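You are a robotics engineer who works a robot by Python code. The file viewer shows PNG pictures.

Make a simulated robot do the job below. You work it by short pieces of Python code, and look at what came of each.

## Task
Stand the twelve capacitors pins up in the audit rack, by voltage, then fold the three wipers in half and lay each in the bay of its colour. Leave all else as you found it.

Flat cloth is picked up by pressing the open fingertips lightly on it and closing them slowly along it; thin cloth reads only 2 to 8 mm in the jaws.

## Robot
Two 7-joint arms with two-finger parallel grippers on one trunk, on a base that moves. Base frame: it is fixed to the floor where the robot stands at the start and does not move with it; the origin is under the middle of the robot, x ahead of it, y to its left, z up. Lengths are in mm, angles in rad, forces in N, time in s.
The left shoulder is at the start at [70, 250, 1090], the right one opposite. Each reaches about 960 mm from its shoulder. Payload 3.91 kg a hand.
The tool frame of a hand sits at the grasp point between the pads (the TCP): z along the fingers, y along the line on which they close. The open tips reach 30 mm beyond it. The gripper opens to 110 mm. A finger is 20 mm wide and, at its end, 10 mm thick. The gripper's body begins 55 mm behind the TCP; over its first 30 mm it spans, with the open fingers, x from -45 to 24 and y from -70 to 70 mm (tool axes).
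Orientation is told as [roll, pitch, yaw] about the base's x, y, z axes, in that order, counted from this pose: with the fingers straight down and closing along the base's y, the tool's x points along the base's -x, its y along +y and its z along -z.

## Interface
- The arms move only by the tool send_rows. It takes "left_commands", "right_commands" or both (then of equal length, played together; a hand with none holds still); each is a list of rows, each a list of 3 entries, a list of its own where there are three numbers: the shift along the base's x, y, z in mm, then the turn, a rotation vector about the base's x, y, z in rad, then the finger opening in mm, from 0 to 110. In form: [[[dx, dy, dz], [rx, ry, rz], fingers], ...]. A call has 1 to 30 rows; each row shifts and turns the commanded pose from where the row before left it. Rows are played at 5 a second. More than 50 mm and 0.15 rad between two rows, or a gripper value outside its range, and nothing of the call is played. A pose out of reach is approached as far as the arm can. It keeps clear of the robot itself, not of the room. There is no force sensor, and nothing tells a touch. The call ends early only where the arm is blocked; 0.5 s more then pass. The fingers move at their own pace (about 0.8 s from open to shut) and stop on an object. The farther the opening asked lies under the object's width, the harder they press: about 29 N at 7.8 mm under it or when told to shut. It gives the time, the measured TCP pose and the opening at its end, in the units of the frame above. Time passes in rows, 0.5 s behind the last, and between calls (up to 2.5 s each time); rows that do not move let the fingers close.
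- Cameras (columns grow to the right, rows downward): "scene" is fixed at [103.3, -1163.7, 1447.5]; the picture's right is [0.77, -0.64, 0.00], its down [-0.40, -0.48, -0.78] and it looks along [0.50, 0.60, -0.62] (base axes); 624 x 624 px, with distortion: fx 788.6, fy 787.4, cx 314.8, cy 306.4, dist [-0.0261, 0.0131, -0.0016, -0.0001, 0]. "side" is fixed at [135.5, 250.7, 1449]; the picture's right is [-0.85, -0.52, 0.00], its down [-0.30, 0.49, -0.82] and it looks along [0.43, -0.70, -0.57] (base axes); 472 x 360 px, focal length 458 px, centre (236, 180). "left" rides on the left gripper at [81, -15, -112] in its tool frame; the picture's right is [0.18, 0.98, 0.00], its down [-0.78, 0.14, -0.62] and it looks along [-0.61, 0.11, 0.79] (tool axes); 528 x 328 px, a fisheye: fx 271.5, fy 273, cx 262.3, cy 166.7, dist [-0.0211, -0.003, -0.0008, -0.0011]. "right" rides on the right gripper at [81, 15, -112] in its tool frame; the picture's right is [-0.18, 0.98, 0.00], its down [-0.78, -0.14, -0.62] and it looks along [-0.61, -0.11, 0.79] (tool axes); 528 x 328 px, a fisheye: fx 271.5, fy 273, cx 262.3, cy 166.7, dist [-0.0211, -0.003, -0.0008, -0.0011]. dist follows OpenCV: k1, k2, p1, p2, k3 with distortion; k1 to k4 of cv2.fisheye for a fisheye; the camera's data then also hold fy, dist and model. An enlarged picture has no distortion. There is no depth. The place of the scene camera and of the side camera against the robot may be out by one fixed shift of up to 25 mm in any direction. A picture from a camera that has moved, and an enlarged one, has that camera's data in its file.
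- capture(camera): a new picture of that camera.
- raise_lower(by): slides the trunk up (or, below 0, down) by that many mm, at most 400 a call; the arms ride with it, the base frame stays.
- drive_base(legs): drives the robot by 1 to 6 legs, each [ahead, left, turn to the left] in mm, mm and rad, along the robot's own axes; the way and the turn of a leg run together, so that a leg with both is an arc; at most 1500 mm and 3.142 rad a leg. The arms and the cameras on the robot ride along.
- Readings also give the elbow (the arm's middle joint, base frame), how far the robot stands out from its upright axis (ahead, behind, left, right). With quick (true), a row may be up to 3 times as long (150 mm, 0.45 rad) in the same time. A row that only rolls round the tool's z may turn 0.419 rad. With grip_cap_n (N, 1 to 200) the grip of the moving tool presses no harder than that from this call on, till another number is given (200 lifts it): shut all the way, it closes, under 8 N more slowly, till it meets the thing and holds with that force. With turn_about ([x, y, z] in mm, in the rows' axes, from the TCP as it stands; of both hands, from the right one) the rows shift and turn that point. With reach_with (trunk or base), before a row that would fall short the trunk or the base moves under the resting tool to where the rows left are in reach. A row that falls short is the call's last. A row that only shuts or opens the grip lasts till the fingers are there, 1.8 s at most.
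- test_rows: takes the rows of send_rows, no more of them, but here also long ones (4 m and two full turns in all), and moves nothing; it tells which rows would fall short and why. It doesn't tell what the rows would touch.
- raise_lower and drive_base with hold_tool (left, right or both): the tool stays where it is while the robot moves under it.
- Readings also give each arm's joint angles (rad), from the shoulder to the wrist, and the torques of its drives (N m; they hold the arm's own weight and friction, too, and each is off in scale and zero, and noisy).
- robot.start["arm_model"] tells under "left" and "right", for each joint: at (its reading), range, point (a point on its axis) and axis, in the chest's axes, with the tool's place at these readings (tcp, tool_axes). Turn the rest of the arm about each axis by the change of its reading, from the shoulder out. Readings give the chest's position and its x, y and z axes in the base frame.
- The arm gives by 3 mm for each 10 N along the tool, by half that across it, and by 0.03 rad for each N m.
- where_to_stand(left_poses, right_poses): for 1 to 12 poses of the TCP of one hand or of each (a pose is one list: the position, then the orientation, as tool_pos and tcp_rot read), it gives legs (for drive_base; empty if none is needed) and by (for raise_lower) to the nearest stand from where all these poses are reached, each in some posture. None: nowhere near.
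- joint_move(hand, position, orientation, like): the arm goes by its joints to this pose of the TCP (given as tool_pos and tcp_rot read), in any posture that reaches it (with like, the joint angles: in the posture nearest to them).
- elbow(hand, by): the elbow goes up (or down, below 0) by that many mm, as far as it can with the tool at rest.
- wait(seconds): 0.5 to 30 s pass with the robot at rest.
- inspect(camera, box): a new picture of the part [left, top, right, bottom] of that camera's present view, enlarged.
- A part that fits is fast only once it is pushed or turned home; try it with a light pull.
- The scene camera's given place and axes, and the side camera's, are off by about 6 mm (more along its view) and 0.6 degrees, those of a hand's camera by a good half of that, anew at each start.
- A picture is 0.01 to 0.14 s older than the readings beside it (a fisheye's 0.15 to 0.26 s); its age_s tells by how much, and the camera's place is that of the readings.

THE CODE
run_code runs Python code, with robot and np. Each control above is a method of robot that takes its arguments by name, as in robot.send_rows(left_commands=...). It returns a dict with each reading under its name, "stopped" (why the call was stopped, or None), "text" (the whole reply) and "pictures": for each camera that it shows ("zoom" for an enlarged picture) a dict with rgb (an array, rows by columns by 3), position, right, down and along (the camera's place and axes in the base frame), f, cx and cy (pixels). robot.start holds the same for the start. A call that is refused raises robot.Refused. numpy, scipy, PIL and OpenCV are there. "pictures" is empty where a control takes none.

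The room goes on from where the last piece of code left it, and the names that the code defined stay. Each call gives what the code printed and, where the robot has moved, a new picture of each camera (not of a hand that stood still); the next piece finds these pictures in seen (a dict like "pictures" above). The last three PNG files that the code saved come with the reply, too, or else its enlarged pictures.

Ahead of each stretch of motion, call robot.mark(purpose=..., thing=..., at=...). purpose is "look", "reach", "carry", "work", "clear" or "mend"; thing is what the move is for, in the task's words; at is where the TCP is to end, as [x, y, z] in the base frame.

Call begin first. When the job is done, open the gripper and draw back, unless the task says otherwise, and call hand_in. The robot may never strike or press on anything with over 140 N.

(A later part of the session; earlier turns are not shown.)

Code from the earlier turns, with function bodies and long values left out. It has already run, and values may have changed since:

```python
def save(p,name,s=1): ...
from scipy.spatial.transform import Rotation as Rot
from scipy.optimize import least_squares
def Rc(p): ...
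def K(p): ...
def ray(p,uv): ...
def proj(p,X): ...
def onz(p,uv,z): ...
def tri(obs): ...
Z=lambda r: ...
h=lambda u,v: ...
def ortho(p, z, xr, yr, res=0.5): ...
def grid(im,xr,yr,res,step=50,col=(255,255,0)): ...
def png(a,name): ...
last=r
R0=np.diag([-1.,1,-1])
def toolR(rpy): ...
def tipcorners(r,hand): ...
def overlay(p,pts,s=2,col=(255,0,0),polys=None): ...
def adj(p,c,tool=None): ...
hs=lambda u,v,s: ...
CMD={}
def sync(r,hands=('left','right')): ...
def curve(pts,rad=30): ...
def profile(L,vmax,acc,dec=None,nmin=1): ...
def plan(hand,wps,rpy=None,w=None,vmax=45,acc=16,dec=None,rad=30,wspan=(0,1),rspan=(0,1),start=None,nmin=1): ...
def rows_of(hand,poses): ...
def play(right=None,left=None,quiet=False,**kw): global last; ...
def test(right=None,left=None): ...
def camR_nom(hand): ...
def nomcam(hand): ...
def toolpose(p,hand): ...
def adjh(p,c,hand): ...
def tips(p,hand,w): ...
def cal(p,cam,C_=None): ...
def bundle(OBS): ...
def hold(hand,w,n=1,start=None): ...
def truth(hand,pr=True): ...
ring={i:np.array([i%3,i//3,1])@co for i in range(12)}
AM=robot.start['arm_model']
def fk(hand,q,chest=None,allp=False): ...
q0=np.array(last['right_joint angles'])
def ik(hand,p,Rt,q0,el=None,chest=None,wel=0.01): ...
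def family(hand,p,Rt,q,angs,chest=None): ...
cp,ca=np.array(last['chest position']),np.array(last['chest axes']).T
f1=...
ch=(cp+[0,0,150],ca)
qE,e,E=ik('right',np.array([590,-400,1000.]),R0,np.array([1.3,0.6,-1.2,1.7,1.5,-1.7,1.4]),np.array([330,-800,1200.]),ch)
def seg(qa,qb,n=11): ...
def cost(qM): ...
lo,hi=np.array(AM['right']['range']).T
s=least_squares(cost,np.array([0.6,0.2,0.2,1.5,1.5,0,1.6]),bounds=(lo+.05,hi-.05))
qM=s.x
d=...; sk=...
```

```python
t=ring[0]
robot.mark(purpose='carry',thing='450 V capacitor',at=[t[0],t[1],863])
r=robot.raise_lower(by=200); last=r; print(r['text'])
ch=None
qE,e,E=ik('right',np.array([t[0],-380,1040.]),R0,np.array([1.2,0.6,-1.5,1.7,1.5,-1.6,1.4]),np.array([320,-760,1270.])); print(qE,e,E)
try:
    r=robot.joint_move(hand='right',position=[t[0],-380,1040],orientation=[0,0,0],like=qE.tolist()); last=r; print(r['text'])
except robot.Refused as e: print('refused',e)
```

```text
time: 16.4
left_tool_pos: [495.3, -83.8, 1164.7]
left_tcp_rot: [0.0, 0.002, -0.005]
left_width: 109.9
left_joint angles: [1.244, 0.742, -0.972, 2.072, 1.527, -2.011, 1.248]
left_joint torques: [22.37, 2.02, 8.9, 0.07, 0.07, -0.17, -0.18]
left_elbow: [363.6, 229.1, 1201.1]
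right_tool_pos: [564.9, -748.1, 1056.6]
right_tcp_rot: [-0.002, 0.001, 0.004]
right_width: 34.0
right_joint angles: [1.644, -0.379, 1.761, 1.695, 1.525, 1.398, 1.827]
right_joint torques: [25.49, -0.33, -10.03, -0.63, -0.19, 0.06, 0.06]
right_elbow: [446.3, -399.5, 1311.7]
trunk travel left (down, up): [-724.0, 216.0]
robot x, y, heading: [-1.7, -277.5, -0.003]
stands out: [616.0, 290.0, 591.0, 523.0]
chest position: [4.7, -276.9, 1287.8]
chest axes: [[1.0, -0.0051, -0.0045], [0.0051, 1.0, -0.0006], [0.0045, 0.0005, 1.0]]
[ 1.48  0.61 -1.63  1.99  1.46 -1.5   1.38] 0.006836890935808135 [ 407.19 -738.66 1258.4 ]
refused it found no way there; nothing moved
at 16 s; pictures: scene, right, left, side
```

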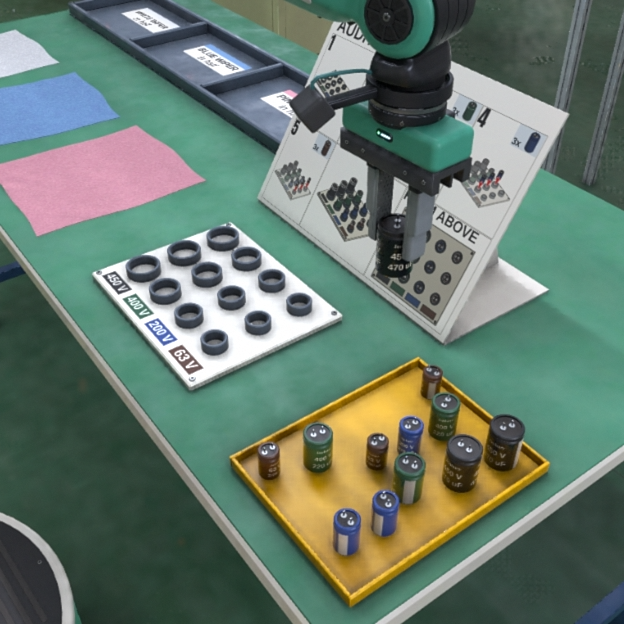

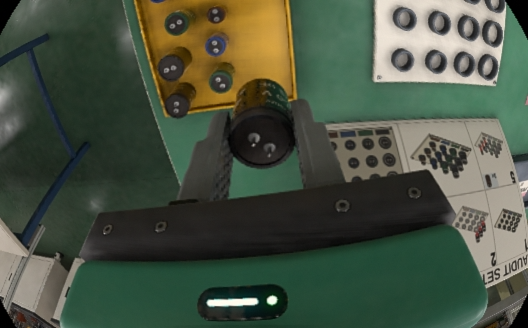

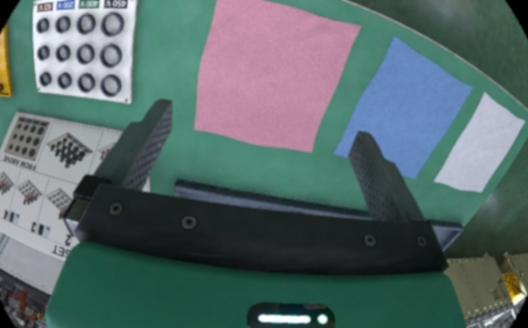

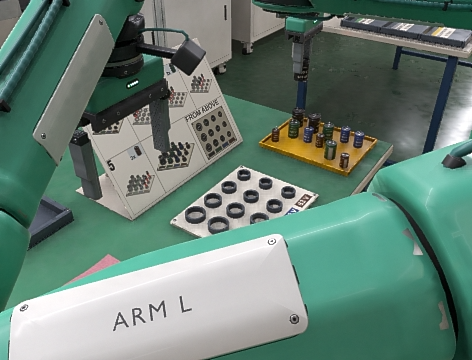

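```python
W_sc=Z(robot.inspect(camera='scene',box=[0,0,320,240])); W_lf=robot.capture(camera='left')['pictures']['left']; W_lfz=Z(robot.inspect(camera='left',box=[180,0,400,200]))
RK_hi=Z(robot.inspect(camera='right',box=[365,0,515,100])); TR_hi=Z(robot.inspect(camera='right',box=[130,0,305,125])); RP_hi=robot.capture(camera='right')['pictures']['right']
q0=np.array(last['right_joint angles']); ch=None
def cost(x):
    qM=x[:7]; qe=x[7:]
    r=[]
    for a,b in((q0,qM),(qM,qe)):
        o,d,sk=seg(a,b,9); r+=list(np.maximum(d-165,0)*5)+[max(sk-25,0)*5]
        ps=np.array([y[0] for y in o]); r+=list(np.linalg.norm(np.diff(ps,axis=0),axis=1))
        r+=[max(0,y[0][0]-690)*3 for y in o]+[max(0,975-y[0][2])*3 for y in o]+[max(0,930-y[2][3][2])*3 for y in o]+[max(0,y[2][3][1]+470)*(y[2][3][0]<300)*2 for y in o]
    a,b,_=fk('right',qe); r+=list((a[:2]-[t[0],t[1]])*5)+[max(0,950-a[2])*5]+list(Rot.from_matrix(b@R0.T).as_rotvec()*2000)
    r+=[max(0,qe[2]+0.9)*500,max(0,-1.85-qe[5])*500]
    return np.r_[r,(qM-(q0+qe)/2)*10]
best=[]
rng=np.random.default_rng(0)
for i in range(4):
    x0=np.r_[np.array([0.4,0.2,0.3,1.5,1.9,0,1.6])+rng.normal(0,0.3,7)*(i>0),qE]
    s=least_squares(cost,np.clip(x0,np.r_[lo,lo]+.11,np.r_[hi,hi]-.11),bounds=(np.r_[lo,lo]+.1,np.r_[hi,hi]-.1),max_nfev=40); best.append((s.cost,s.x)); print(s.cost,s.x)
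x=min(best,key=lambda b:b[0])[1]; qM,qe=x[:7],x[7:]
for a,b in((q0,qM),(qM,qe)):
    o,d,sk=seg(a,b,7); print('dev',d.max(),'sink',sk)
    for y in o: print(y[0],'dir',y[1][:,2],'x',y[1][:,0],'elbow',y[2][3],'wrist',y[2][5])
```

```text
56880.42413203338 [ 0.62  0.3   0.99  0.87  2.09 -1.55  1.61  0.78  0.43 -0.99  1.91  0.93 -1.91  1.14]
71820.53615487787 [ 0.27 -0.28  0.86  1.33  2.24 -1.6   1.5   0.81  0.43 -1.    1.91  0.96 -1.91  1.16]
71702.03711072546 [ 0.27 -0.28  0.86  1.35  2.19 -1.59  1.55  0.81  0.43 -1.    1.91  0.95 -1.91  1.16]
56630.47771570803 [ 0.67  0.29  1.08  0.81  2.01 -1.65  1.48  0.78  0.42 -0.98  1.91  0.92 -1.91  1.14]
dev 166.13964595096718 sink 5.997388362705351
[ 562.03 -745.69 1060.95] dir [ 0. -0. -1.] x [-1. -0. -0.] elbow [ 448.62 -397.21 1311.81] wrist [ 561.74 -744.78 1250.96]
[ 600.84 -891.88 1054.96] dir [ 0.11 -0.54 -0.83] x [-0.99 -0.12 -0.06] elbow [ 459.61 -440.93 1251.87] wrist [ 579.41 -789.48 1213.56]
[ 635.87 -997.56 1092.59] dir [ 0.24 -0.88 -0.41] x [-0.96 -0.26 -0.  ] elbow [ 455.94 -485.43 1190.16] wrist [ 590.22 -830.21 1170.12]
[  669.01 -1039.16  1141.08] dir [ 0.4  -0.91  0.11] x [-0.91 -0.38  0.15] elbow [ 437.72 -530.12 1130.61] wrist [ 593.2  -866.28 1119.44]
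[  690.82 -1018.17  1163.99] dir [ 0.55 -0.63  0.54] x [-0.83 -0.44  0.34] elbow [ 406.09 -574.43 1076.91] wrist [ 585.89 -898.02 1060.75]
[ 682.3  -958.57 1140.35] dir [ 0.62 -0.17  0.77] x [-0.74 -0.45  0.5 ] elbow [ 363.14 -617.82 1032.32] wrist [ 564.46 -926.63  994.75]
[ 625.77 -894.55 1074.05] dir [0.53 0.31 0.79] x [-0.65 -0.45  0.62] elbow [ 311.71 -659.8   999.38] wrist [ 524.45 -953.85  924.67]
dev 170.7392623278036 sink 0.0
[ 625.77 -894.55 1074.05] dir [0.53 0.31 0.79] x [-0.65 -0.45  0.62] elbow [ 311.71 -659.8   999.38] wrist [ 524.45 -953.85  924.67]
[ 674.95 -783.66 1126.78] dir [0.49 0.74 0.47] x [-0.54 -0.17  0.83] elbow [ 319.68 -664.   1008.28] wrist [ 582.18 -923.83 1038.19]
[ 693.74 -661.96 1138.3 ] dir [0.33 0.94 0.02] x [-0.53  0.16  0.83] elbow [ 326.45 -666.71 1015.84] wrist [ 631.27 -841.35 1133.7 ]
[ 681.33 -549.35 1115.76] dir [ 0.14  0.9  -0.42] x [-0.64  0.4   0.66] elbow [ 331.66 -668.59 1021.84] wrist [ 655.26 -720.14 1194.85]
[ 641.5  -458.6  1070.67] dir [-0.    0.66 -0.75] x [-0.8   0.45  0.4 ] elbow [ 335.1  -670.39 1026.26] wrist [ 642.44 -583.3  1214.04]
[ 579.58 -395.57 1015.01] dir [-0.05  0.32 -0.94] x [-0.94  0.3   0.15] elbow [ 336.73 -672.85 1029.3 ] wrist [ 588.81 -457.28 1194.48]
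[ 500.78 -361.63  959.3 ] dir [ 0.01  0.02 -1.  ] x [-1.    0.   -0.01] elbow [ 336.63 -676.62 1031.38] wrist [ 499.08 -365.15 1149.27]
at 16 s; pictures: 046_zoom.png, 047_zoom.png, 048_zoom.png
```

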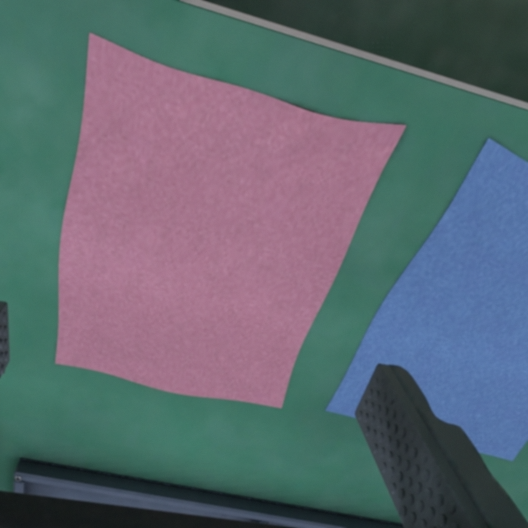

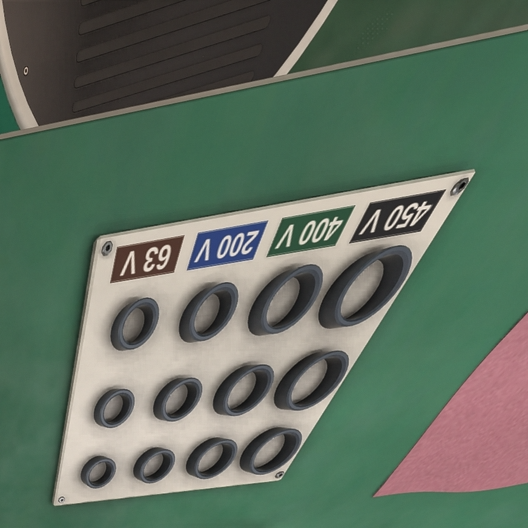

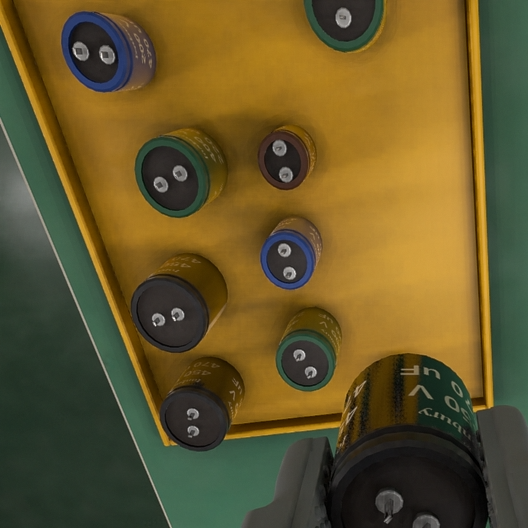

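```python
import itertools,time
CMD['right']['p']=CMD['right']['p']+[0.5,0.3,199.0]; CMD['left']['p']=np.array(last['left_tool_pos'])
print(CMD['right']['p'])
def Rdir(el,az): return Rot.from_euler('z',np.radians(az))*Rot.from_euler('y',-np.radians(90+el))
print(Rdir(0,0).as_matrix()@R0)
def ps_from(lst): return [dict(p=np.array(p,float),R=R,w=29) for p,R in lst]
t0=time.time()
I=Rot.identity()
print(test(ps_from([([496,-357,950],I)])))
for el,az1,az2 in [(0,0,0),(20,0,0),(40,0,0),(0,-45,45),(20,-45,45),(40,-45,45),(20,-70,30),(40,-70,0),(-20,-45,45),(10,-20,60)]:
    lst=[([660,-700,1080],Rdir(el,az1)),([680,-560,1080],Rdir(el,(az1+az2)/2)),([660,-430,1080],Rdir(el,az2)),([496,-357,950],I),([496,-250,950],I)]
    print(el,az1,az2,test(ps_from(lst))[:260],round(time.time()-t0))
```

```text
[ 564.9 -748.4 1056. ]
[[-0.  0.  1.]
 [ 0.  1.  0.]
 [-1.  0. -0.]]
right hand would fall short: row 1 (row 1: the arm would meet the robot's body; short by 278.0 mm and 0.0 rad; another posture of the arm reaches the last pose; with reach_with the robot looks for a place from which the rows are in reach)
0 0 0 right hand would fall short: row 1, 2, 3, 4, 5 (row 1: joint 3, 5 at its end (1 is at the shoulder); short by 15.0 mm and 0.209 rad; another posture of the arm reaches the last pose; with reach_with the robot looks for a place from which the rows are in reach) 1
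20 0 0 right hand would fall short: row 1, 2, 3, 4, 5 (row 1: joint 3, 5 at its end (1 is at the shoulder); short by 31.0 mm and 0.541 rad; another posture of the arm reaches the last pose; with reach_with the robot looks for a place from which the rows are in reach) 2
40 0 0 right hand would fall short: row 1, 2, 3, 4, 5 (row 1: joint 3, 5 at its end (1 is at the shoulder); short by 42.0 mm and 0.873 rad; another posture of the arm reaches the last pose; with reach_with the robot looks for a place from which the rows are in reach) 3
0 -45 45 right hand would fall short: row 1, 2, 3, 4, 5 (row 1: the arm would meet the robot's body; short by 60.0 mm and 0.925 rad; another posture of the arm reaches the last pose; with reach_with the robot looks for a place from which the rows are in reach) 4
20 -45 45 right hand would fall short: row 1, 2, 3, 4, 5 (row 1: the arm would meet the robot's body; short by 65.0 mm and 1.204 rad; another posture of the arm reaches the last pose; with reach_with the robot looks for a place from which the rows are in reach) 6
40 -45 45 right hand would fall short: row 1, 2, 3, 4, 5 (row 1: the arm would meet the robot's body; short by 71.0 mm and 1.501 rad; another posture of the arm reaches the last pose; with reach_with the robot looks for a place from which the rows are in reach) 7
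20 -70 30 right hand would fall short: row 1, 2, 3, 4, 5 (row 1: the arm would meet the robot's body; short by 74.0 mm and 1.466 rad; another posture of the arm reaches the last pose; with reach_with the robot looks for a place from which the rows are in reach) 8
40 -70 0 right hand would fall short: row 1, 2, 3, 4, 5 (row 1: the arm would meet the robot's body; short by 79.0 mm and 1.745 rad; another posture of the arm reaches the last pose; with reach_with the robot looks for a place from which the rows are in reach) 9
-20 -45 45 right hand would fall short: row 1, 2, 3, 4, 5 (row 1: the arm would meet the robot's body; short by 47.0 mm and 0.628 rad; another posture of the arm reaches the last pose; with reach_with the robot looks for a place from which the rows are in reach) 11
10 -20 60 right hand would fall short: row 1, 2, 3, 4, 5 (row 1: joint 2, 5 at its end (1 is at the shoulder); short by 43.0 mm and 0.698 rad; another posture of the arm reaches the last pose; with reach_with the robot looks for a place from which the rows are in reach) 12
at 16 s; pictures: scene, side
```

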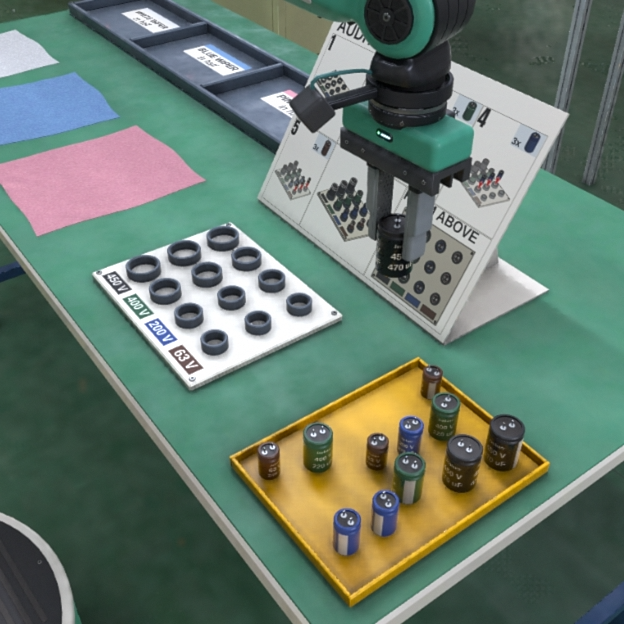

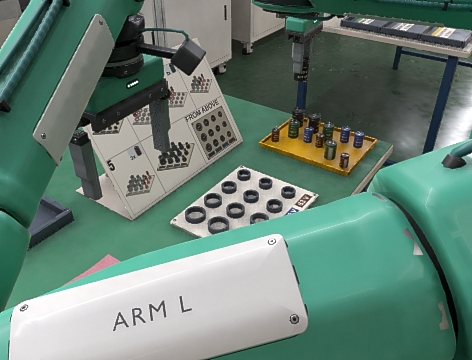

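```python
def fkv(hand,Q):
    m=AM[hand]; n=len(Q); R=np.tile(np.eye(3),(n,1,1)); t=np.zeros((n,3)); pts=[]
    for i in range(7):
        ax=np.array(m['axis'][i]); ax=ax/np.linalg.norm(ax); pt=np.array(m['point'][i])
        pts.append(R@pt+t)
        Ri=Rot.from_rotvec(np.outer(Q[:,i]-m['at'][i],ax)).as_matrix()
        t=np.einsum('nij,nj->ni',R,pt-Ri@pt)+t; R=R@Ri
    cp,ca=np.array(last['chest position']),np.array(last['chest axes']).T
    return cp+(R@np.array(m['tcp'])+t)@ca.T, ca@R@np.array(m['tool_axes']).T, [cp+x@ca.T for x in pts]
def segv(a,b,n=11):
    Pt,Rt,pts=fkv('right',a+np.outer(np.linspace(0,1,n),b-a)); A,B=Pt[0],Pt[-1]; L=np.linalg.norm(B-A)+1e-9; u=(B-A)/L
    d=np.linalg.norm(Pt-(A+np.outer(np.clip((Pt-A)@u,0,L),u)),axis=1)
    return Pt,Rt,pts,d,min(A[2],B[2])-Pt[:,2]
tt=ring[0]
def cost(x):
    Q=np.r_[q0,x].reshape(-1,7); r=[]; m=lambda v:np.maximum(v,0)
    for a,b in zip(Q[:-1],Q[1:]):
        Pt,Rt,pts,d,sk=segv(a,b)
        r+=[m(d-170)*8,m(sk-30)*8,np.linalg.norm(np.diff(Pt,axis=0),axis=1)*np.sqrt(len(Q)-1),m(Pt[:,0]-700)*3,m(950-Pt[:,2])*3,m(960-pts[3][:,2])*4,m(1010-pts[5][:,2])*4,m(pts[3][:,1]+480)*(pts[3][:,0]<330)*3,(b-a)*15]
    qe=Q[-1]
    r+=[(Pt[-1,:2]-tt[:2])*8,Rot.from_matrix(Rt[-1]@R0.T).as_rotvec()*3000,[m(qe[2]+1.0)*800,m(-1.85-qe[5])*800]]
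    return np.concatenate(r)
sol={}
for nv in (1,2):
    best=[]
    for i in range(8):
        if nv==1: g=[np.array([0.6,0.3,0.6,1.0,2.0,-0.8,1.5])]
        else: g=[np.array([0.9,0,1.0,1.4,2.0,0.3,1.6]),np.array([0.5,0.3,-0.2,1.4,1.6,-1.0,1.5])]
        x0=np.r_[np.concatenate(g)+rng.normal(0,0.35,7*nv)*(i>0),qE]; L_=np.tile(lo,nv+1)+.1; H_=np.tile(hi,nv+1)-.1
        s=least_squares(cost,np.clip(x0,L_+.01,H_-.01),bounds=(L_,H_),max_nfev=80); best.append((s.cost,s.x))
    c_,x=min(best,key=lambda b:b[0]); Q=np.r_[q0,x].reshape(-1,7); sol[nv]=Q; print(nv,[round(b[0]) for b in best]); print(Q)
    for a,b in zip(Q[:-1],Q[1:]):
        Pt,Rt,pts,d,sk=segv(a,b,21); print('dev',d.max(),'sink',sk.max(),'len',np.linalg.norm(np.diff(Pt,axis=0),axis=1).sum())
        for k in range(0,21,5): print('  ',Pt[k].round(),'dir',Rt[k][:,2],'elbow',pts[3][k].round(),'wrist',pts[5][k].round())
```

```text
1 [90578, 90578, 90578, 90578, 90578, 90578, 90578, 90578]
[[ 1.64 -0.38  1.76  1.7   1.52  1.4   1.83]
 [ 0.9   0.18  1.24  0.92  1.75 -1.78  1.47]
 [ 0.73  0.41 -0.97  1.89  0.86 -1.91  1.11]]
dev 173.31089865359525 sink 5.138382420054768 len 582.2676927270778
   [ 562. -746. 1061.] dir [ 0. -0. -1.] elbow [ 449. -397. 1312.] wrist [ 562. -745. 1251.]
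   [ 619. -941. 1085.] dir [ 0.17 -0.75 -0.64] elbow [ 461. -452. 1243.] wrist [ 587. -799. 1206.]
   [  674. -1020.  1179.] dir [ 0.39 -0.91  0.14] elbow [ 452. -508. 1172.] wrist [ 600. -847. 1152.]
   [ 703. -962. 1227.] dir [ 0.55 -0.38  0.75] elbow [ 424. -564. 1106.] wrist [ 600. -890. 1085.]
   [ 657. -850. 1163.] dir [0.41 0.41 0.82] elbow [ 379. -619. 1051.] wrist [ 579. -927. 1007.]
dev 171.94156121810906 sink 0.0 len 697.9150114182562
   [ 657. -850. 1163.] dir [0.41 0.41 0.82] elbow [ 379. -619. 1051.] wrist [ 579. -927. 1007.]
   [ 699. -712. 1212.] dir [0.41 0.88 0.22] elbow [ 371. -634. 1048.] wrist [ 620. -880. 1170.]
   [ 695. -554. 1171.] dir [ 0.23  0.86 -0.46] elbow [ 360. -646. 1041.] wrist [ 652. -717. 1258.]
   [ 629. -426. 1065.] dir [ 0.05  0.46 -0.89] elbow [ 345. -656. 1030.] wrist [ 620. -514. 1233.]
   [ 498. -359.  939.] dir [ 0.    0.01 -1.  ] elbow [ 326. -669. 1017.] wrist [ 497. -361. 1129.]
2 [59769, 59766, 66142, 58946, 69761, 56820, 59769, 61227]
[[ 1.64 -0.38  1.76  1.7   1.52  1.4   1.83]
 [ 0.72 -0.3   1.02  1.43  2.17 -0.58  1.64]
 [ 0.46  0.34  0.3   1.32  1.88 -1.74  1.43]
 [ 0.84  0.45 -1.06  1.91  0.98 -1.88  1.19]]
dev 126.46226006772974 sink 12.793177615855484 len 354.9351963084397
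   [ 562. -746. 1061.] dir [ 0. -0. -1.] elbow [ 449. -397. 1312.] wrist [ 562. -745. 1251.]
   [ 599. -860. 1051.] dir [ 0.14 -0.56 -0.82] elbow [ 447. -405. 1228.] wrist [ 573. -753. 1206.]
   [ 643. -916. 1085.] dir [ 0.32 -0.88 -0.36] elbow [ 427. -413. 1146.] wrist [ 583. -749. 1153.]
   [ 684. -893. 1118.] dir [ 0.51 -0.85  0.16] elbow [ 388. -420. 1070.] wrist [ 588. -732. 1088.]
   [ 697. -805. 1117.] dir [ 0.61 -0.54  0.57] elbow [ 333. -426. 1004.] wrist [ 581. -702. 1008.]
dev 102.18950496855865 sink 0.0 len 324.2207706256427
   [ 697. -805. 1117.] dir [ 0.61 -0.54  0.57] elbow [ 333. -426. 1004.] wrist [ 581. -702. 1008.]
   [ 700. -767. 1182.] dir [ 0.61 -0.12  0.79] elbow [ 323. -487.  980.] wrist [ 584. -744. 1033.]
   [ 693. -703. 1191.] dir [0.56 0.37 0.74] elbow [ 304. -548.  965.] wrist [ 587. -772. 1050.]
   [ 668. -645. 1145.] dir [0.43 0.77 0.47] elbow [ 280. -608.  958.] wrist [ 587. -791. 1056.]
   [ 617. -619. 1065.] dir [0.18 0.98 0.09] elbow [ 251. -666.  961.] wrist [ 584. -805. 1049.]
dev 65.2237562516335 sink 0.0 len 340.9574064608685
   [ 617. -619. 1065.] dir [0.18 0.98 0.09] elbow [ 251. -666.  961.] wrist [ 584. -805. 1049.]
   [ 612. -501. 1060.] dir [-0.06  0.94 -0.34] elbow [ 282. -670.  981.] wrist [ 624. -679. 1124.]
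   [ 582. -419. 1034.] dir [-0.18  0.69 -0.7 ] elbow [ 309. -673. 1004.] wrist [ 617. -550. 1167.]
   [ 541. -373.  999.] dir [-0.15  0.34 -0.93] elbow [ 331. -678. 1027.] wrist [ 570. -437. 1175.]
   [ 497. -359.  963.] dir [ 0.  0. -1.] elbow [ 350. -684. 1051.] wrist [ 497. -359. 1153.]
at 16 s; pictures: none, as the robot has not moved
```

```python
Q=sol[2]
def jm(hand,q):
    global last
    a,b,_=fk(hand,q); rpy=Rot.from_matrix(b@R0.T).as_euler('xyz')
    r=robot.joint_move(hand=hand,position=a.tolist(),orientation=rpy.tolist(),like=list(map(float,q))); last=r
    CMD[hand]=dict(p=a.copy(),R=Rot.from_matrix(b@R0.T),w=CMD[hand]['w'])
    print('to',a,rpy,q,'\n got',r['time'],r[hand+'_tool_pos'],r[hand+'_tcp_rot'],r[hand+'_joint angles'],r[hand+'_width'],r['stopped'])
    return r
robot.mark(purpose='carry',thing='450 V capacitor',at=[tt[0],tt[1],863])
r=jm('right',Q[1])
if not r['stopped'] and np.abs(np.array(r['right_joint angles'])-Q[1]).max()<0.3:
    r=jm('right',Q[2])
    ps=plan('right',[[tt[0]+20,tt[1]-20,1020],[tt[0],tt[1],960],[tt[0],tt[1],893]],rpy=[0,0,0],rad=[80,30],rspan=(0,0.8))
    print(len(ps),test(ps))
```

```text
Traceback (most recent call last):
  File "code23", line 11, in <module>
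    r=jm('right',Q[1])
  File "code23", line 6, in jm
    r=robot.joint_move(hand=hand,position=a.tolist(),orientation=rpy.tolist(),like=list(map(float,q))); last=r
Refused: it found no way there; nothing moved
at 16 s; pictures: scene, side
```

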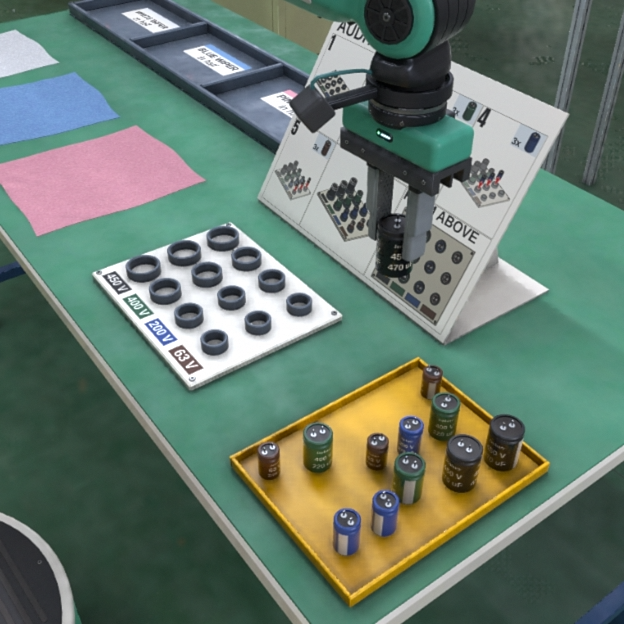

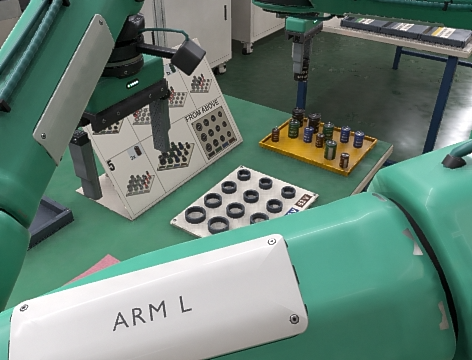

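```python
best=[]
for i in range(8):
    g=[np.array([0.9,0.1,1.0,1.2,2.0,-0.4,1.6]),np.array([0.5,0.4,0.2,1.4,1.8,-1.6,1.5])]
    x0=np.r_[np.concatenate(g)+rng.normal(0,0.3,14)*(i>0),qE]; L_=np.tile(lo,3)+.15; H_=np.tile(hi,3)-.15; L_[1::7]=0.1
    s=least_squares(cost,np.clip(x0,L_+.01,H_-.01),bounds=(L_,H_),max_nfev=80); best.append((s.cost,s.x))
c_,x=min(best,key=lambda b:b[0]); Q=np.r_[q0,x].reshape(-1,7); sol[3]=Q; print([round(b[0]) for b in best]); print(Q)
for a,b in zip(Q[:-1],Q[1:]):
    Pt,Rt,pts,d,sk=segv(a,b,21); print('dev',d.max(),'sink',sk.max(),'len',np.linalg.norm(np.diff(Pt,axis=0),axis=1).sum())
    for k in range(0,21,5): print('  ',Pt[k].round(),'dir',Rt[k][:,2],'elbow',pts[3][k].round(),'wrist',pts[5][k].round())
for q in (sol[2][1],Q[1],Q[2]):
    a,b,_=fk('right',q); Rr=Rot.from_matrix(b@R0.T)
    print(Rr.as_euler('xyz'),test(ps_from([(a,Rr)])))
```

```text
[72554, 72536, 72594, 72539, 72545, 72538, 72551, 72541]
[[ 1.64 -0.38  1.76  1.7   1.52  1.4   1.83]
 [ 0.56  0.1   0.72  1.27  2.71 -0.36  1.62]
 [ 0.47  0.39  0.29  1.17  2.02 -1.81  1.41]
 [ 0.82  0.45 -1.07  1.9   0.96 -1.86  1.18]]
dev 94.85701771348714 sink 6.982131544557433 len 416.27497554258713
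   [ 562. -746. 1061.] dir [ 0. -0. -1.] elbow [ 449. -397. 1312.] wrist [ 562. -745. 1251.]
   [ 599. -906. 1065.] dir [ 0.19 -0.57 -0.8 ] elbow [ 454. -444. 1212.] wrist [ 563. -798. 1217.]
   [ 636. -995. 1114.] dir [ 0.35 -0.88 -0.32] elbow [ 428. -490. 1113.] wrist [ 570. -827. 1175.]
   [ 678. -990. 1144.] dir [ 0.53 -0.83  0.19] elbow [ 372. -536. 1026.] wrist [ 578. -833. 1109.]
   [ 696. -923. 1106.] dir [ 0.67 -0.53  0.51] elbow [ 291. -580.  960.] wrist [ 568. -821. 1009.]
dev 92.1292608938026 sink 0.0 len 363.3012145357831
   [ 696. -923. 1106.] dir [ 0.67 -0.53  0.51] elbow [ 291. -580.  960.] wrist [ 568. -821. 1009.]
   [ 701. -855. 1156.] dir [ 0.66 -0.15  0.74] elbow [ 283. -607.  959.] wrist [ 576. -826. 1015.]
   [ 694. -769. 1159.] dir [0.59 0.32 0.74] elbow [ 273. -633.  961.] wrist [ 582. -830. 1018.]
   [ 665. -693. 1117.] dir [0.42 0.74 0.53] elbow [ 263. -659.  964.] wrist [ 586. -833. 1016.]
   [ 612. -651. 1048.] dir [0.13 0.97 0.2 ] elbow [ 251. -683.  969.] wrist [ 587. -836. 1009.]
dev 61.33288282668862 sink 0.0 len 359.91177118547205
   [ 612. -651. 1048.] dir [0.13 0.97 0.2 ] elbow [ 251. -683.  969.] wrist [ 587. -836. 1009.]
   [ 612. -526. 1039.] dir [-0.12  0.96 -0.27] elbow [ 280. -683.  986.] wrist [ 635. -708. 1090.]
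   [ 584. -437. 1012.] dir [-0.25  0.7  -0.67] elbow [ 305. -682. 1005.] wrist [ 632. -570. 1140.]
   [ 543. -384.  979.] dir [-0.2   0.33 -0.92] elbow [ 327. -682. 1025.] wrist [ 581. -446. 1155.]
   [ 497. -359.  950.] dir [ 0.  0. -1.] elbow [ 345. -684. 1045.] wrist [ 497. -359. 1140.]
[-2.19  0.17  0.72] right hand would fall short: row 1 (row 1: joint 7 at its end (1 is at the shoulder); short by 13.0 mm and 0.192 rad; another posture of the arm reaches the last pose; with reach_with the robot looks for a place from which the rows are in reach)
[-2.11  0.1   0.84] every row is in reach
[2.07 1.14 0.32] right hand would fall short: row 1 (row 1: joint 3, 6 at its end (1 is at the shoulder); short by 31.0 mm and 0.611 rad; another posture of the arm reaches the last pose; with reach_with the robot looks for a place from which the rows are in reach)
at 16 s; pictures: scene, side
```

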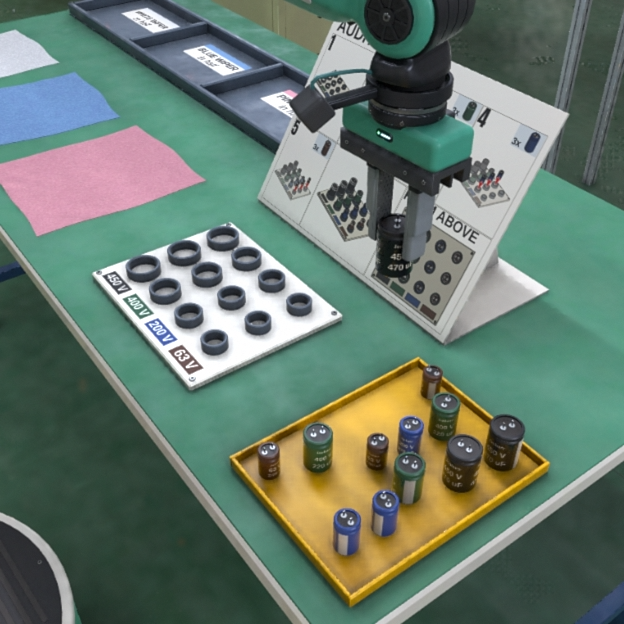

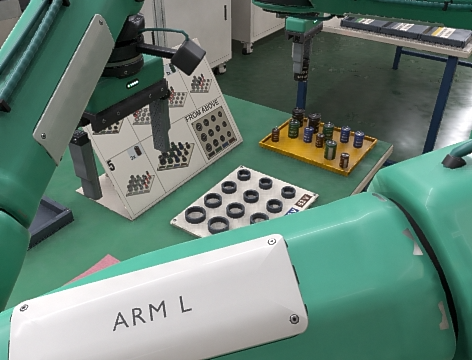

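```python
robot.mark(purpose='carry',thing='450 V capacitor',at=[tt[0],tt[1],863])
try:
    r=jm('right',Q[1])
    if not r['stopped'] and np.abs(np.array(r['right_joint angles'])-Q[1]).max()<0.3:
        r=jm('right',Q[2])
        ps=plan('right',[[tt[0]+20,tt[1]-20,1020],[tt[0],tt[1],960],[tt[0],tt[1],893]],rpy=[0,0,0],rad=[80,30],rspan=(0,0.8))
        print(len(ps),test(ps))
except robot.Refused as e: print('refused',e)
```

```text
refused it found no way there; nothing moved
at 16 s; pictures: scene, side
```

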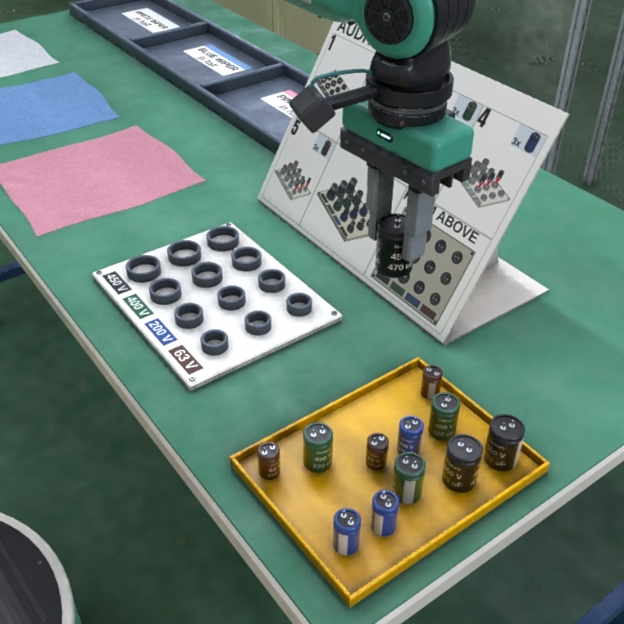

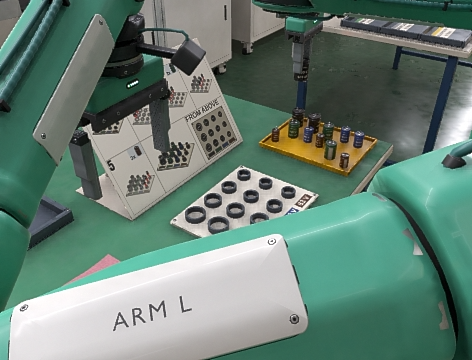

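```python
def along(Q,n=9):
    out=[]
    for a,b in zip(Q[:-1],Q[1:]):
        Pt,Rt,_=fkv('right',a+np.outer(np.linspace(0,1,n+1)[1:],b-a))
        out+=[(p,Rot.from_matrix(R@R0.T)) for p,R in zip(Pt,Rt)]
    return out
for k in (1,2,3):
    lst=along(sol[k],8 if k>1 else 12)+[([496,-357,893],I)]
    print(k,test(ps_from(lst))[:330])
```

```text
1 every row is in reach
2 every row is in reach
3 every row is in reach
at 16 s; pictures: scene, side
```

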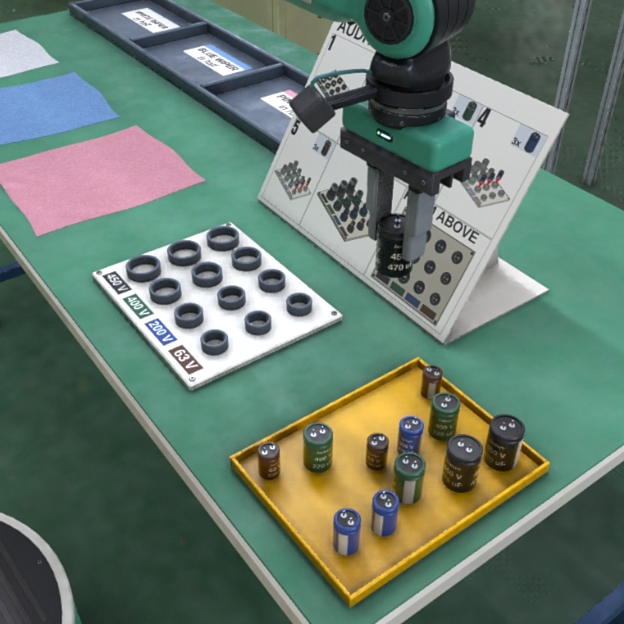

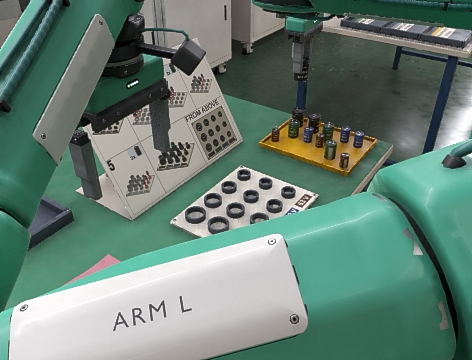

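```python
base=along(sol[2],8)
def variant(base,ks,kp):
    out=[]; A=CMD['right']['p']; B=np.array([tt[0],tt[1],960.]); n=len(base)
    for i,(p,R) in enumerate(base):
        u=(i+1)/n; line=A+(B-A)*u+np.array([110,-60,70])*np.sin(np.pi*u)
        d=R.apply([0,0,-1.]); ax=np.cross([0,0,-1.],d); an=np.arccos(np.clip(-d[2],-1,1)); sw=Rot.from_rotvec(ax/(np.linalg.norm(ax)+1e-9)*an)
        tw=sw.inv()*R
        out.append((p*kp+line*(1-kp),Rot.from_rotvec(sw.as_rotvec()*ks)*tw))
    return out
def length(lst):
    Ps=np.array([CMD['right']['p']]+[p for p,_ in lst]); Rs=[CMD['right']['R']]+[R for _,R in lst]
    return round(np.linalg.norm(np.diff(Ps,axis=0),axis=1).sum()),round(sum((b*a.inv()).magnitude() for a,b in zip(Rs[:-1],Rs[1:])),2)
tail=[([496,-357,893],I),([496,-250,893],I),([616,-875,857],I),([421,-735,850],I)]
for ks in (1,0.85,0.7):
    for kp in (1,0.5,0):
        lst=variant(base,ks,kp); print(ks,kp,length(lst),test(ps_from(lst+tail))[:200])
```

```text
1 1 (1012, 6.44) every row is in reach
1 0.5 (701, 6.44) right hand would fall short: row 8, 9, 10, 11, 12, 13, 14, 15, 16, 17, 18, 19, 20, 21, 22, 23, 24, 25, 26, 27 (row 8: joint 7 at its end (1 is at the shoulder); short by 15.0 mm and 0.14 rad; another 
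1 0 (489, 6.44) right hand would fall short: row 8, 9, 10, 11, 12, 13, 14, 15, 16, 17, 18, 19, 20, 21, 22, 23, 24, 25, 26, 27 (row 8: joint 7 at its end (1 is at the shoulder); short by 4.0 mm and 0.07 rad; another p
0.85 1 (1012, 6.42) every row is in reach
0.85 0.5 (701, 6.42) right hand would fall short: row 11, 12, 13, 14, 15, 16, 17, 18, 19, 20, 21, 22, 23, 24, 25, 26, 27, 28 (row 11: joint 7 at its end (1 is at the shoulder); short by 4.0 mm and 0.07 rad; another postur
0.85 0 (489, 6.42) right hand would fall short: row 3, 4, 5, 6, 7, 8, 9, 10, 11, 12, 13, 14, 15, 16, 20, 21, 22, 23, 24, 25, 26, 27 (row 3: the arm would meet the robot's body; short by 15.0 mm and 0.262 rad; another po
0.7 1 (1012, 6.43) every row is in reach
0.7 0.5 (701, 6.43) every row is in reach
0.7 0 (489, 6.43) right hand would fall short: row 3, 4, 5, 6, 7, 8, 9, 10, 11, 12, 13, 14, 15, 16, 17, 19, 20, 21, 22, 23, 24, 25, 26, 27 (row 3: the arm would meet the robot's body; short by 11.0 mm and 0.157 rad; an
at 16 s; pictures: scene, side
```

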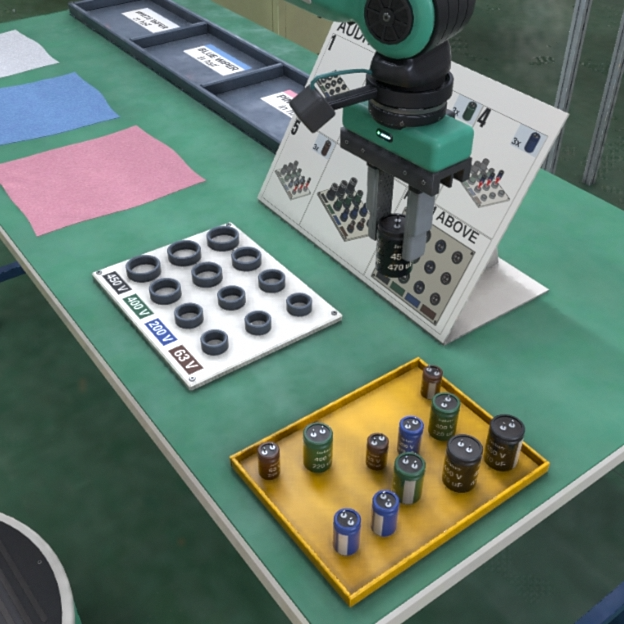

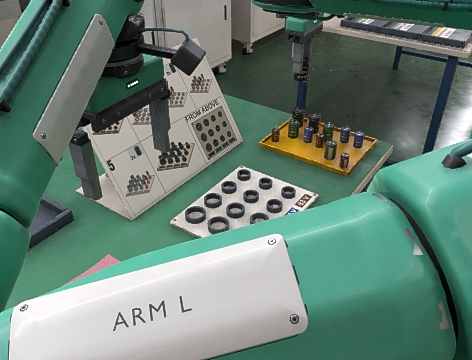

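```python
from scipy.spatial.transform import Slerp
from scipy.ndimage import gaussian_filter1d
fine=variant(along(sol[2],30),0.85,1)
Ps=np.array([CMD['right']['p']]+[p for p,_ in fine]); Rs=Rot.concatenate([CMD['right']['R']]+[R for _,R in fine])
# land exactly on the wanted start and end
n=len(Ps); end=np.array([tt[0],tt[1],950.]); k=np.arange(n)/(n-1)
Ps=Ps+np.outer(np.clip(k*3-2,0,1),end-Ps[-1]); fixr=(I*Rs[-1].inv()).as_rotvec()
Rs=Rot.concatenate([Rot.from_rotvec(fixr*np.clip(u*3-2,0,1))*R for u,R in zip(k,Rs)])
Ps=np.r_[Ps,np.linspace(end,[tt[0],tt[1],895],8)[1:]]; Rs=Rot.concatenate([Rs]+[I]*7)
Pm=gaussian_filter1d(Ps,1.5,axis=0,mode='nearest'); Pm[0]=Ps[0]; Pm[-1]=Ps[-1]; Ps=Pm
cst=np.maximum(np.linalg.norm(np.diff(Ps,axis=0),axis=1)/40,(Rs[1:]*Rs[:-1].inv()).magnitude()/0.143); sl=np.r_[0,np.cumsum(cst)]
u=profile(sl[-1],1,0.5,0.3)*sl[-1]; sp=Slerp(sl,Rs)
full=[dict(p=np.array([np.interp(x,sl,Ps[:,j]) for j in range(3)]),R=sp(min(x,sl[-1])),w=29) for x in u]
print(len(full),'min wrist z',min((q['p']-190*q['R'].apply([0,0,-1]))[2] for q in full),'max x',max(q['p'][0] for q in full))
t1=test(full[:26]); t2=test(full[1::2]+[full[-1]]); print(t1,'|',t2)
if 'every row' in t1 and 'every row' in t2:
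    robot.mark(purpose='carry',thing='450 V capacitor',at=[tt[0],tt[1],863])
    r=play(full[:26]); print(r['right_joint angles'],r['right_elbow'])
    t3=test(full[26:]); print(t3)
    if 'every row' in t3:
        r=play(full[26:]); print(r['text'])
```

```text
49 min wrist z 1069.91035041792 max x 699.4484021945183
every row is in reach | every row is in reach
right t 22.5 n 26 cmd [ 691.66 -697.88 1188.15] pos [690.4, -696.7, 1190.3] rot [3.04, 1.108, 0.505] w 34.1 stopped None
[0.356, 0.576, 0.099, 1.553, 2.363, -0.661, 1.574] [201.0, -745.9, 983.7]
every row is in reach
right t 28.2 n 23 cmd [ 496.   -357.25  895.  ] pos [496.0, -355.9, 897.5] rot [0.001, 0.004, 0.003] w 34.1 stopped None
time: 28.2
left_tool_pos: [494.3, -83.4, 1166.0]
left_tcp_rot: [0.0, 0.001, -0.005]
left_width: 109.9
left_joint angles: [1.244, 0.74, -0.972, 2.07, 1.527, -2.011, 1.246]
left_joint torques: [21.65, 2.2, 9.04, 0.86, -0.02, -0.12, -0.2]
left_elbow: [365.5, 229.1, 1201.4]
right_tool_pos: [496.0, -355.9, 897.5]
right_tcp_rot: [0.001, 0.004, 0.003]
right_width: 34.1
right_joint angles: [0.892, 0.485, -1.276, 1.838, 0.988, -1.663, 1.229]
right_joint torques: [19.87, 1.99, 7.96, 4.07, -0.07, 0.05, 0.05]
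right_elbow: [353.9, -700.2, 1063.5]
right joints allow a turn about the tool's z of: [2.094, -4.363]
trunk travel left (down, up): [-724.0, 216.0]
robot x, y, heading: [-1.7, -277.5, -0.003]
stands out: [548.0, 290.0, 591.0, 494.0]
chest position: [3.5, -277.3, 1289.5]
chest axes: [[1.0, -0.005, -0.0038], [0.005, 1.0, -0.0004], [0.0038, 0.0004, 1.0]]
at 28 s; pictures: scene, right, side
```

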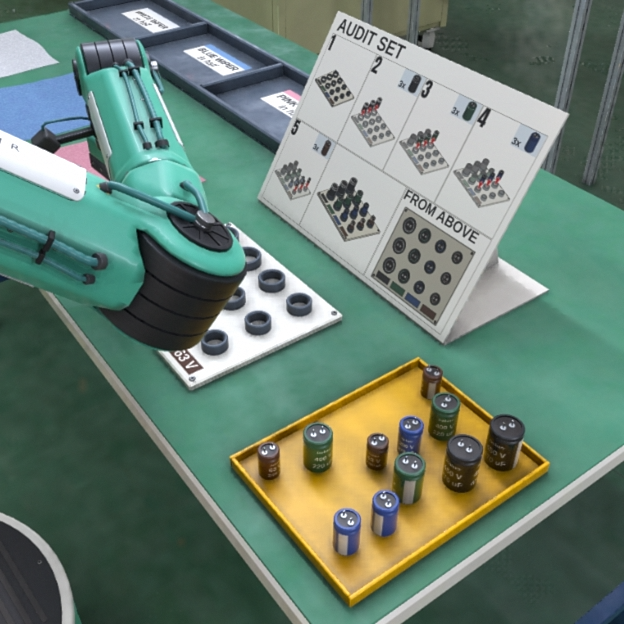

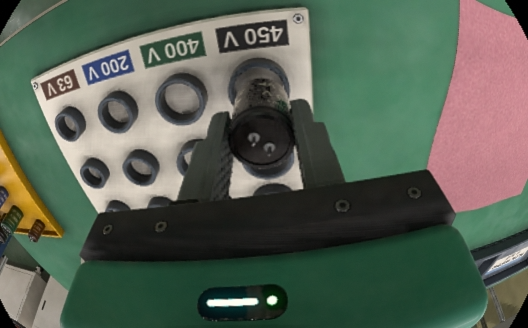

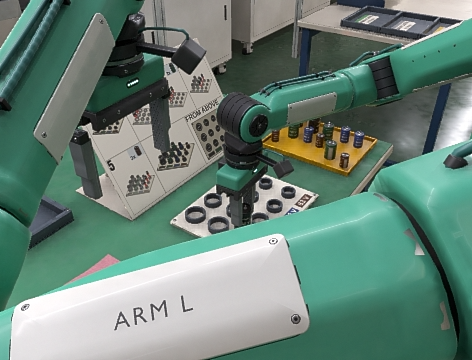

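```python
def circ(c,r,R=np.eye(3),n=72):
    a=np.linspace(0,2*np.pi,n+1); return np.array(c)+(R@np.array([r*np.cos(a),r*np.sin(a),0*a])).T
DIA=[35,30,25,22]; HT=[50,45,40,35]
def ringpolys(idx=range(12)):
    out=[]
    for i in idx: out+=[circ(ring[i],DIA[i//3]/2+5),circ(ring[i]-[0,0,2],DIA[i//3]/2+1)]
    return out
p,Pp,R=truth('right')
a=Z(robot.inspect(camera='right',box=[140,20,340,220])); b=Z(robot.inspect(camera='side',box=[195,170,295,245]))
capb=Pp+R@[0,0,57]; capt=Pp+R@[0,0,7]
pol=ringpolys()+[circ(capb,17.5,R),circ(capt,17.5,R)]
png(overlay(cal(a,'right'),None,2,polys=pol),'a.png'); png(overlay(cal(b,'side'),tips(p,'right',34),2,polys=pol),'b.png'); png(overlay(cal(p,'right'),None,2.5,polys=pol),'c.png')
H1=(p,a,b)
```

```text
right true [ 496.49 -356.3   896.67] rpy mrad [3.32 4.77 1.63] err [0.49 0.95 1.67]
at 28 s; pictures: a.png, b.png, c.png
```

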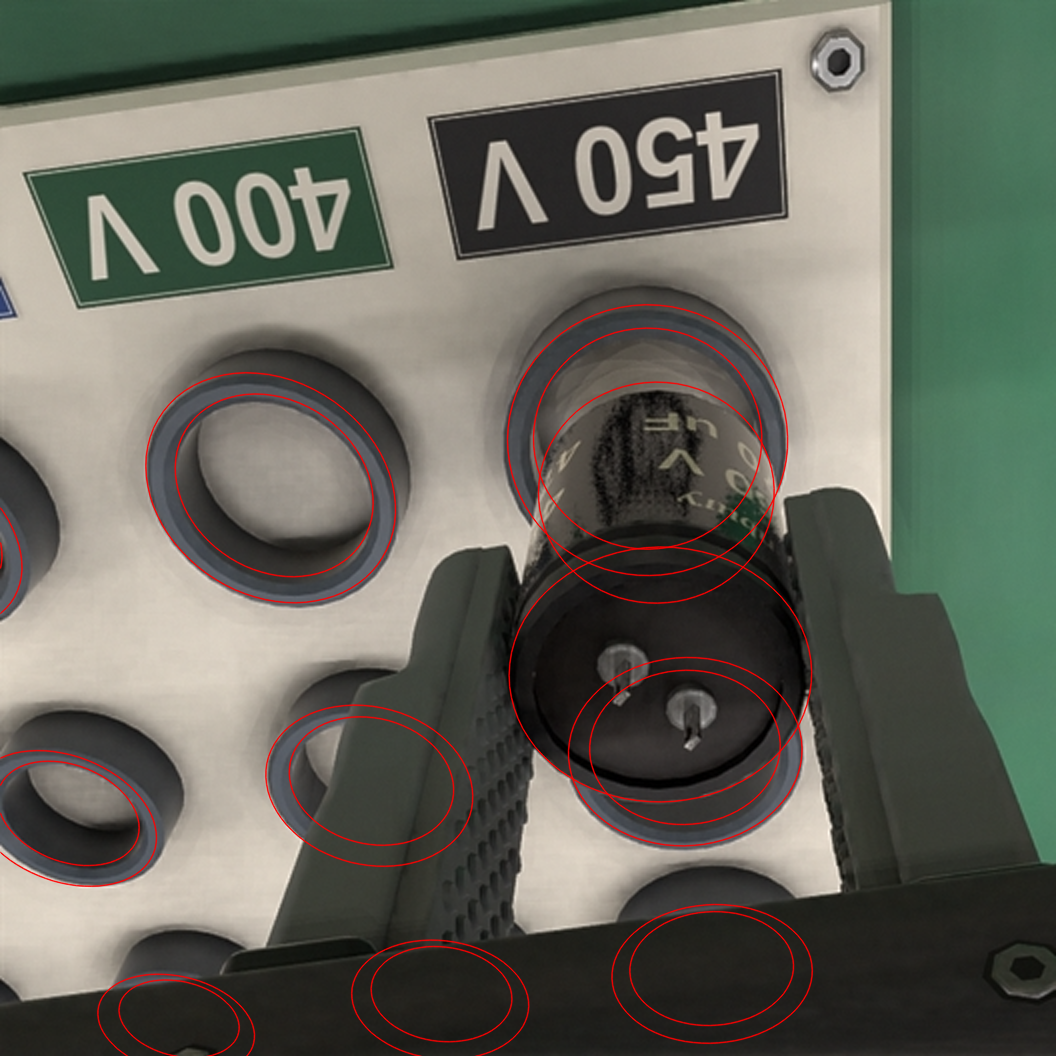

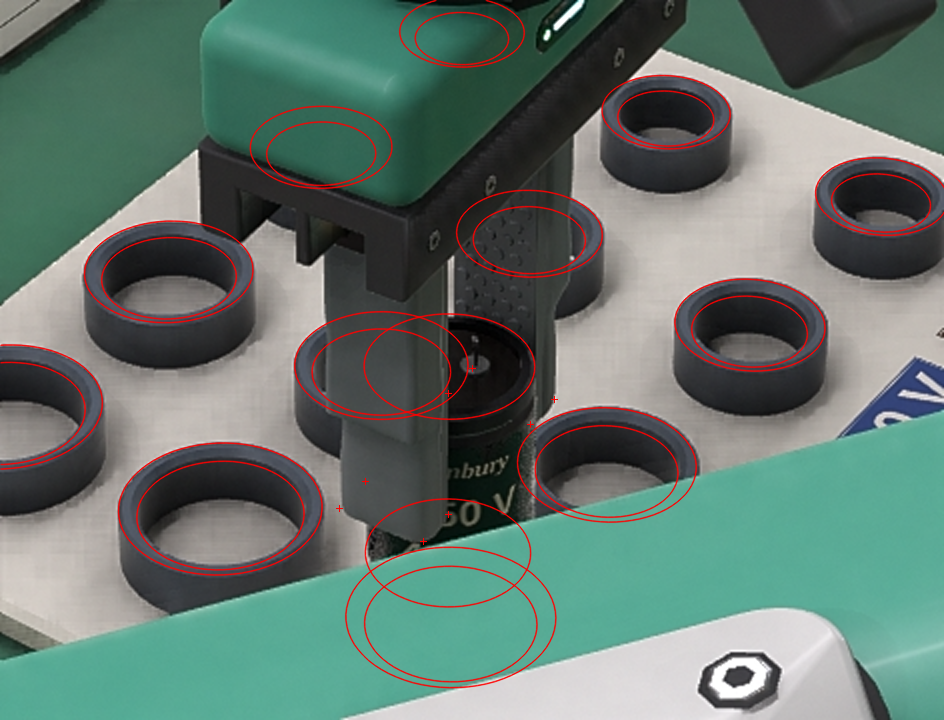

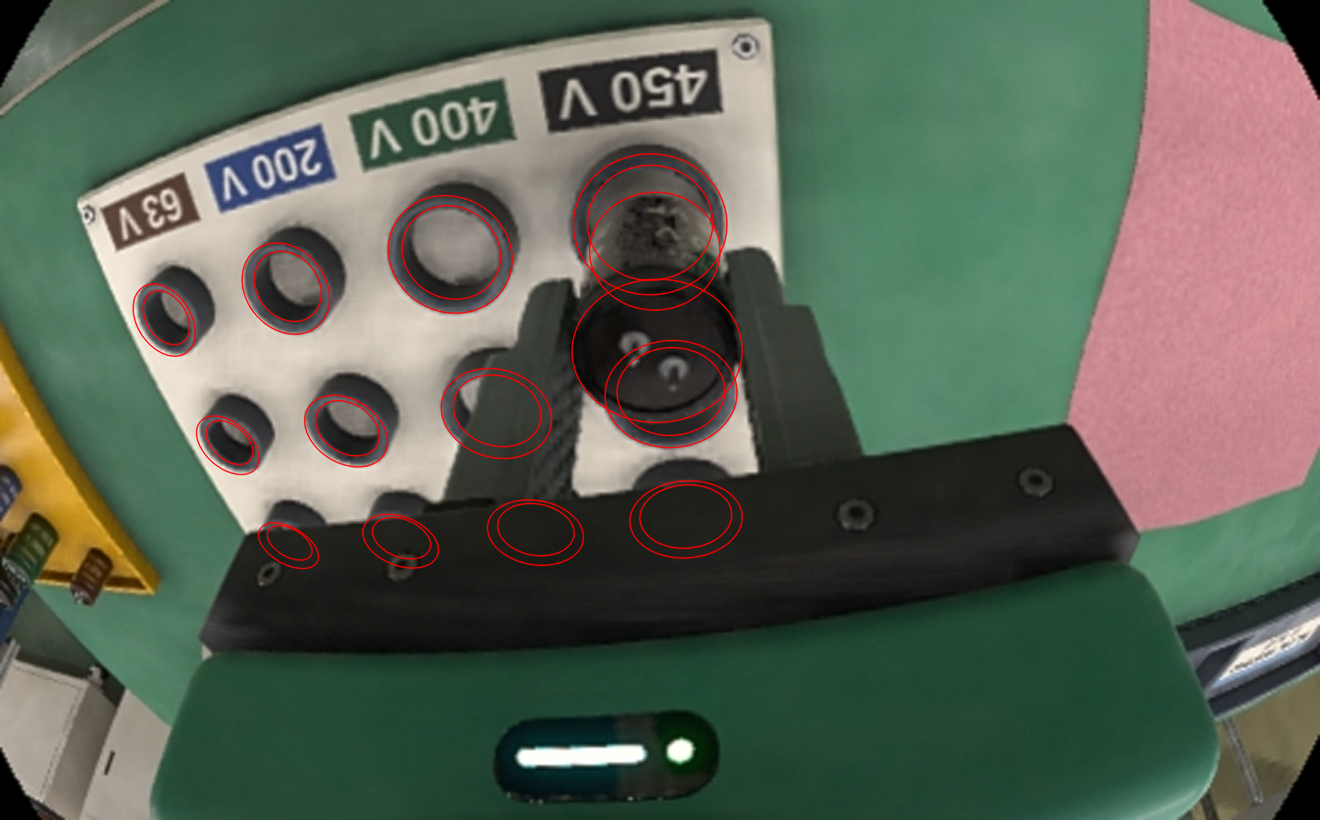

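```python
robot.mark(purpose='carry',thing='450 V capacitor',at=[tt[0],tt[1],863])
ps=plan('right',[[tt[0]+0.2,tt[1]-0.6,863]],rpy=[0,0,0],vmax=9,acc=8,dec=4)
r=play(ps); print(r['right_joint torques'])
p,Pp,R=truth('right')
a=Z(robot.inspect(camera='right',box=[140,20,340,220]))
capb=Pp+R@[0,0,57]; capt=Pp+R@[0,0,7]
pol=ringpolys()+[circ(capt,17.5,R),circ(ring[3]-[0,0,14],20)]
png(overlay(cal(a,'right'),None,2,polys=pol),'a.png')
```

```text
right t 29.7 n 5 cmd [ 496.2  -357.85  863.  ] pos [497.2, -358.1, 865.1] rot [0.001, 0.002, 0.003] w 34.1 stopped None
[19.66, 1.55, 8.22, 5.01, -0.08, -0.01, 0.13]
right true [ 498.48 -358.1   866.07] rpy mrad [1.12 3.85 0.94] err [ 2.29 -0.25  3.07]
at 30 s; pictures: scene, right, side, a.png
```

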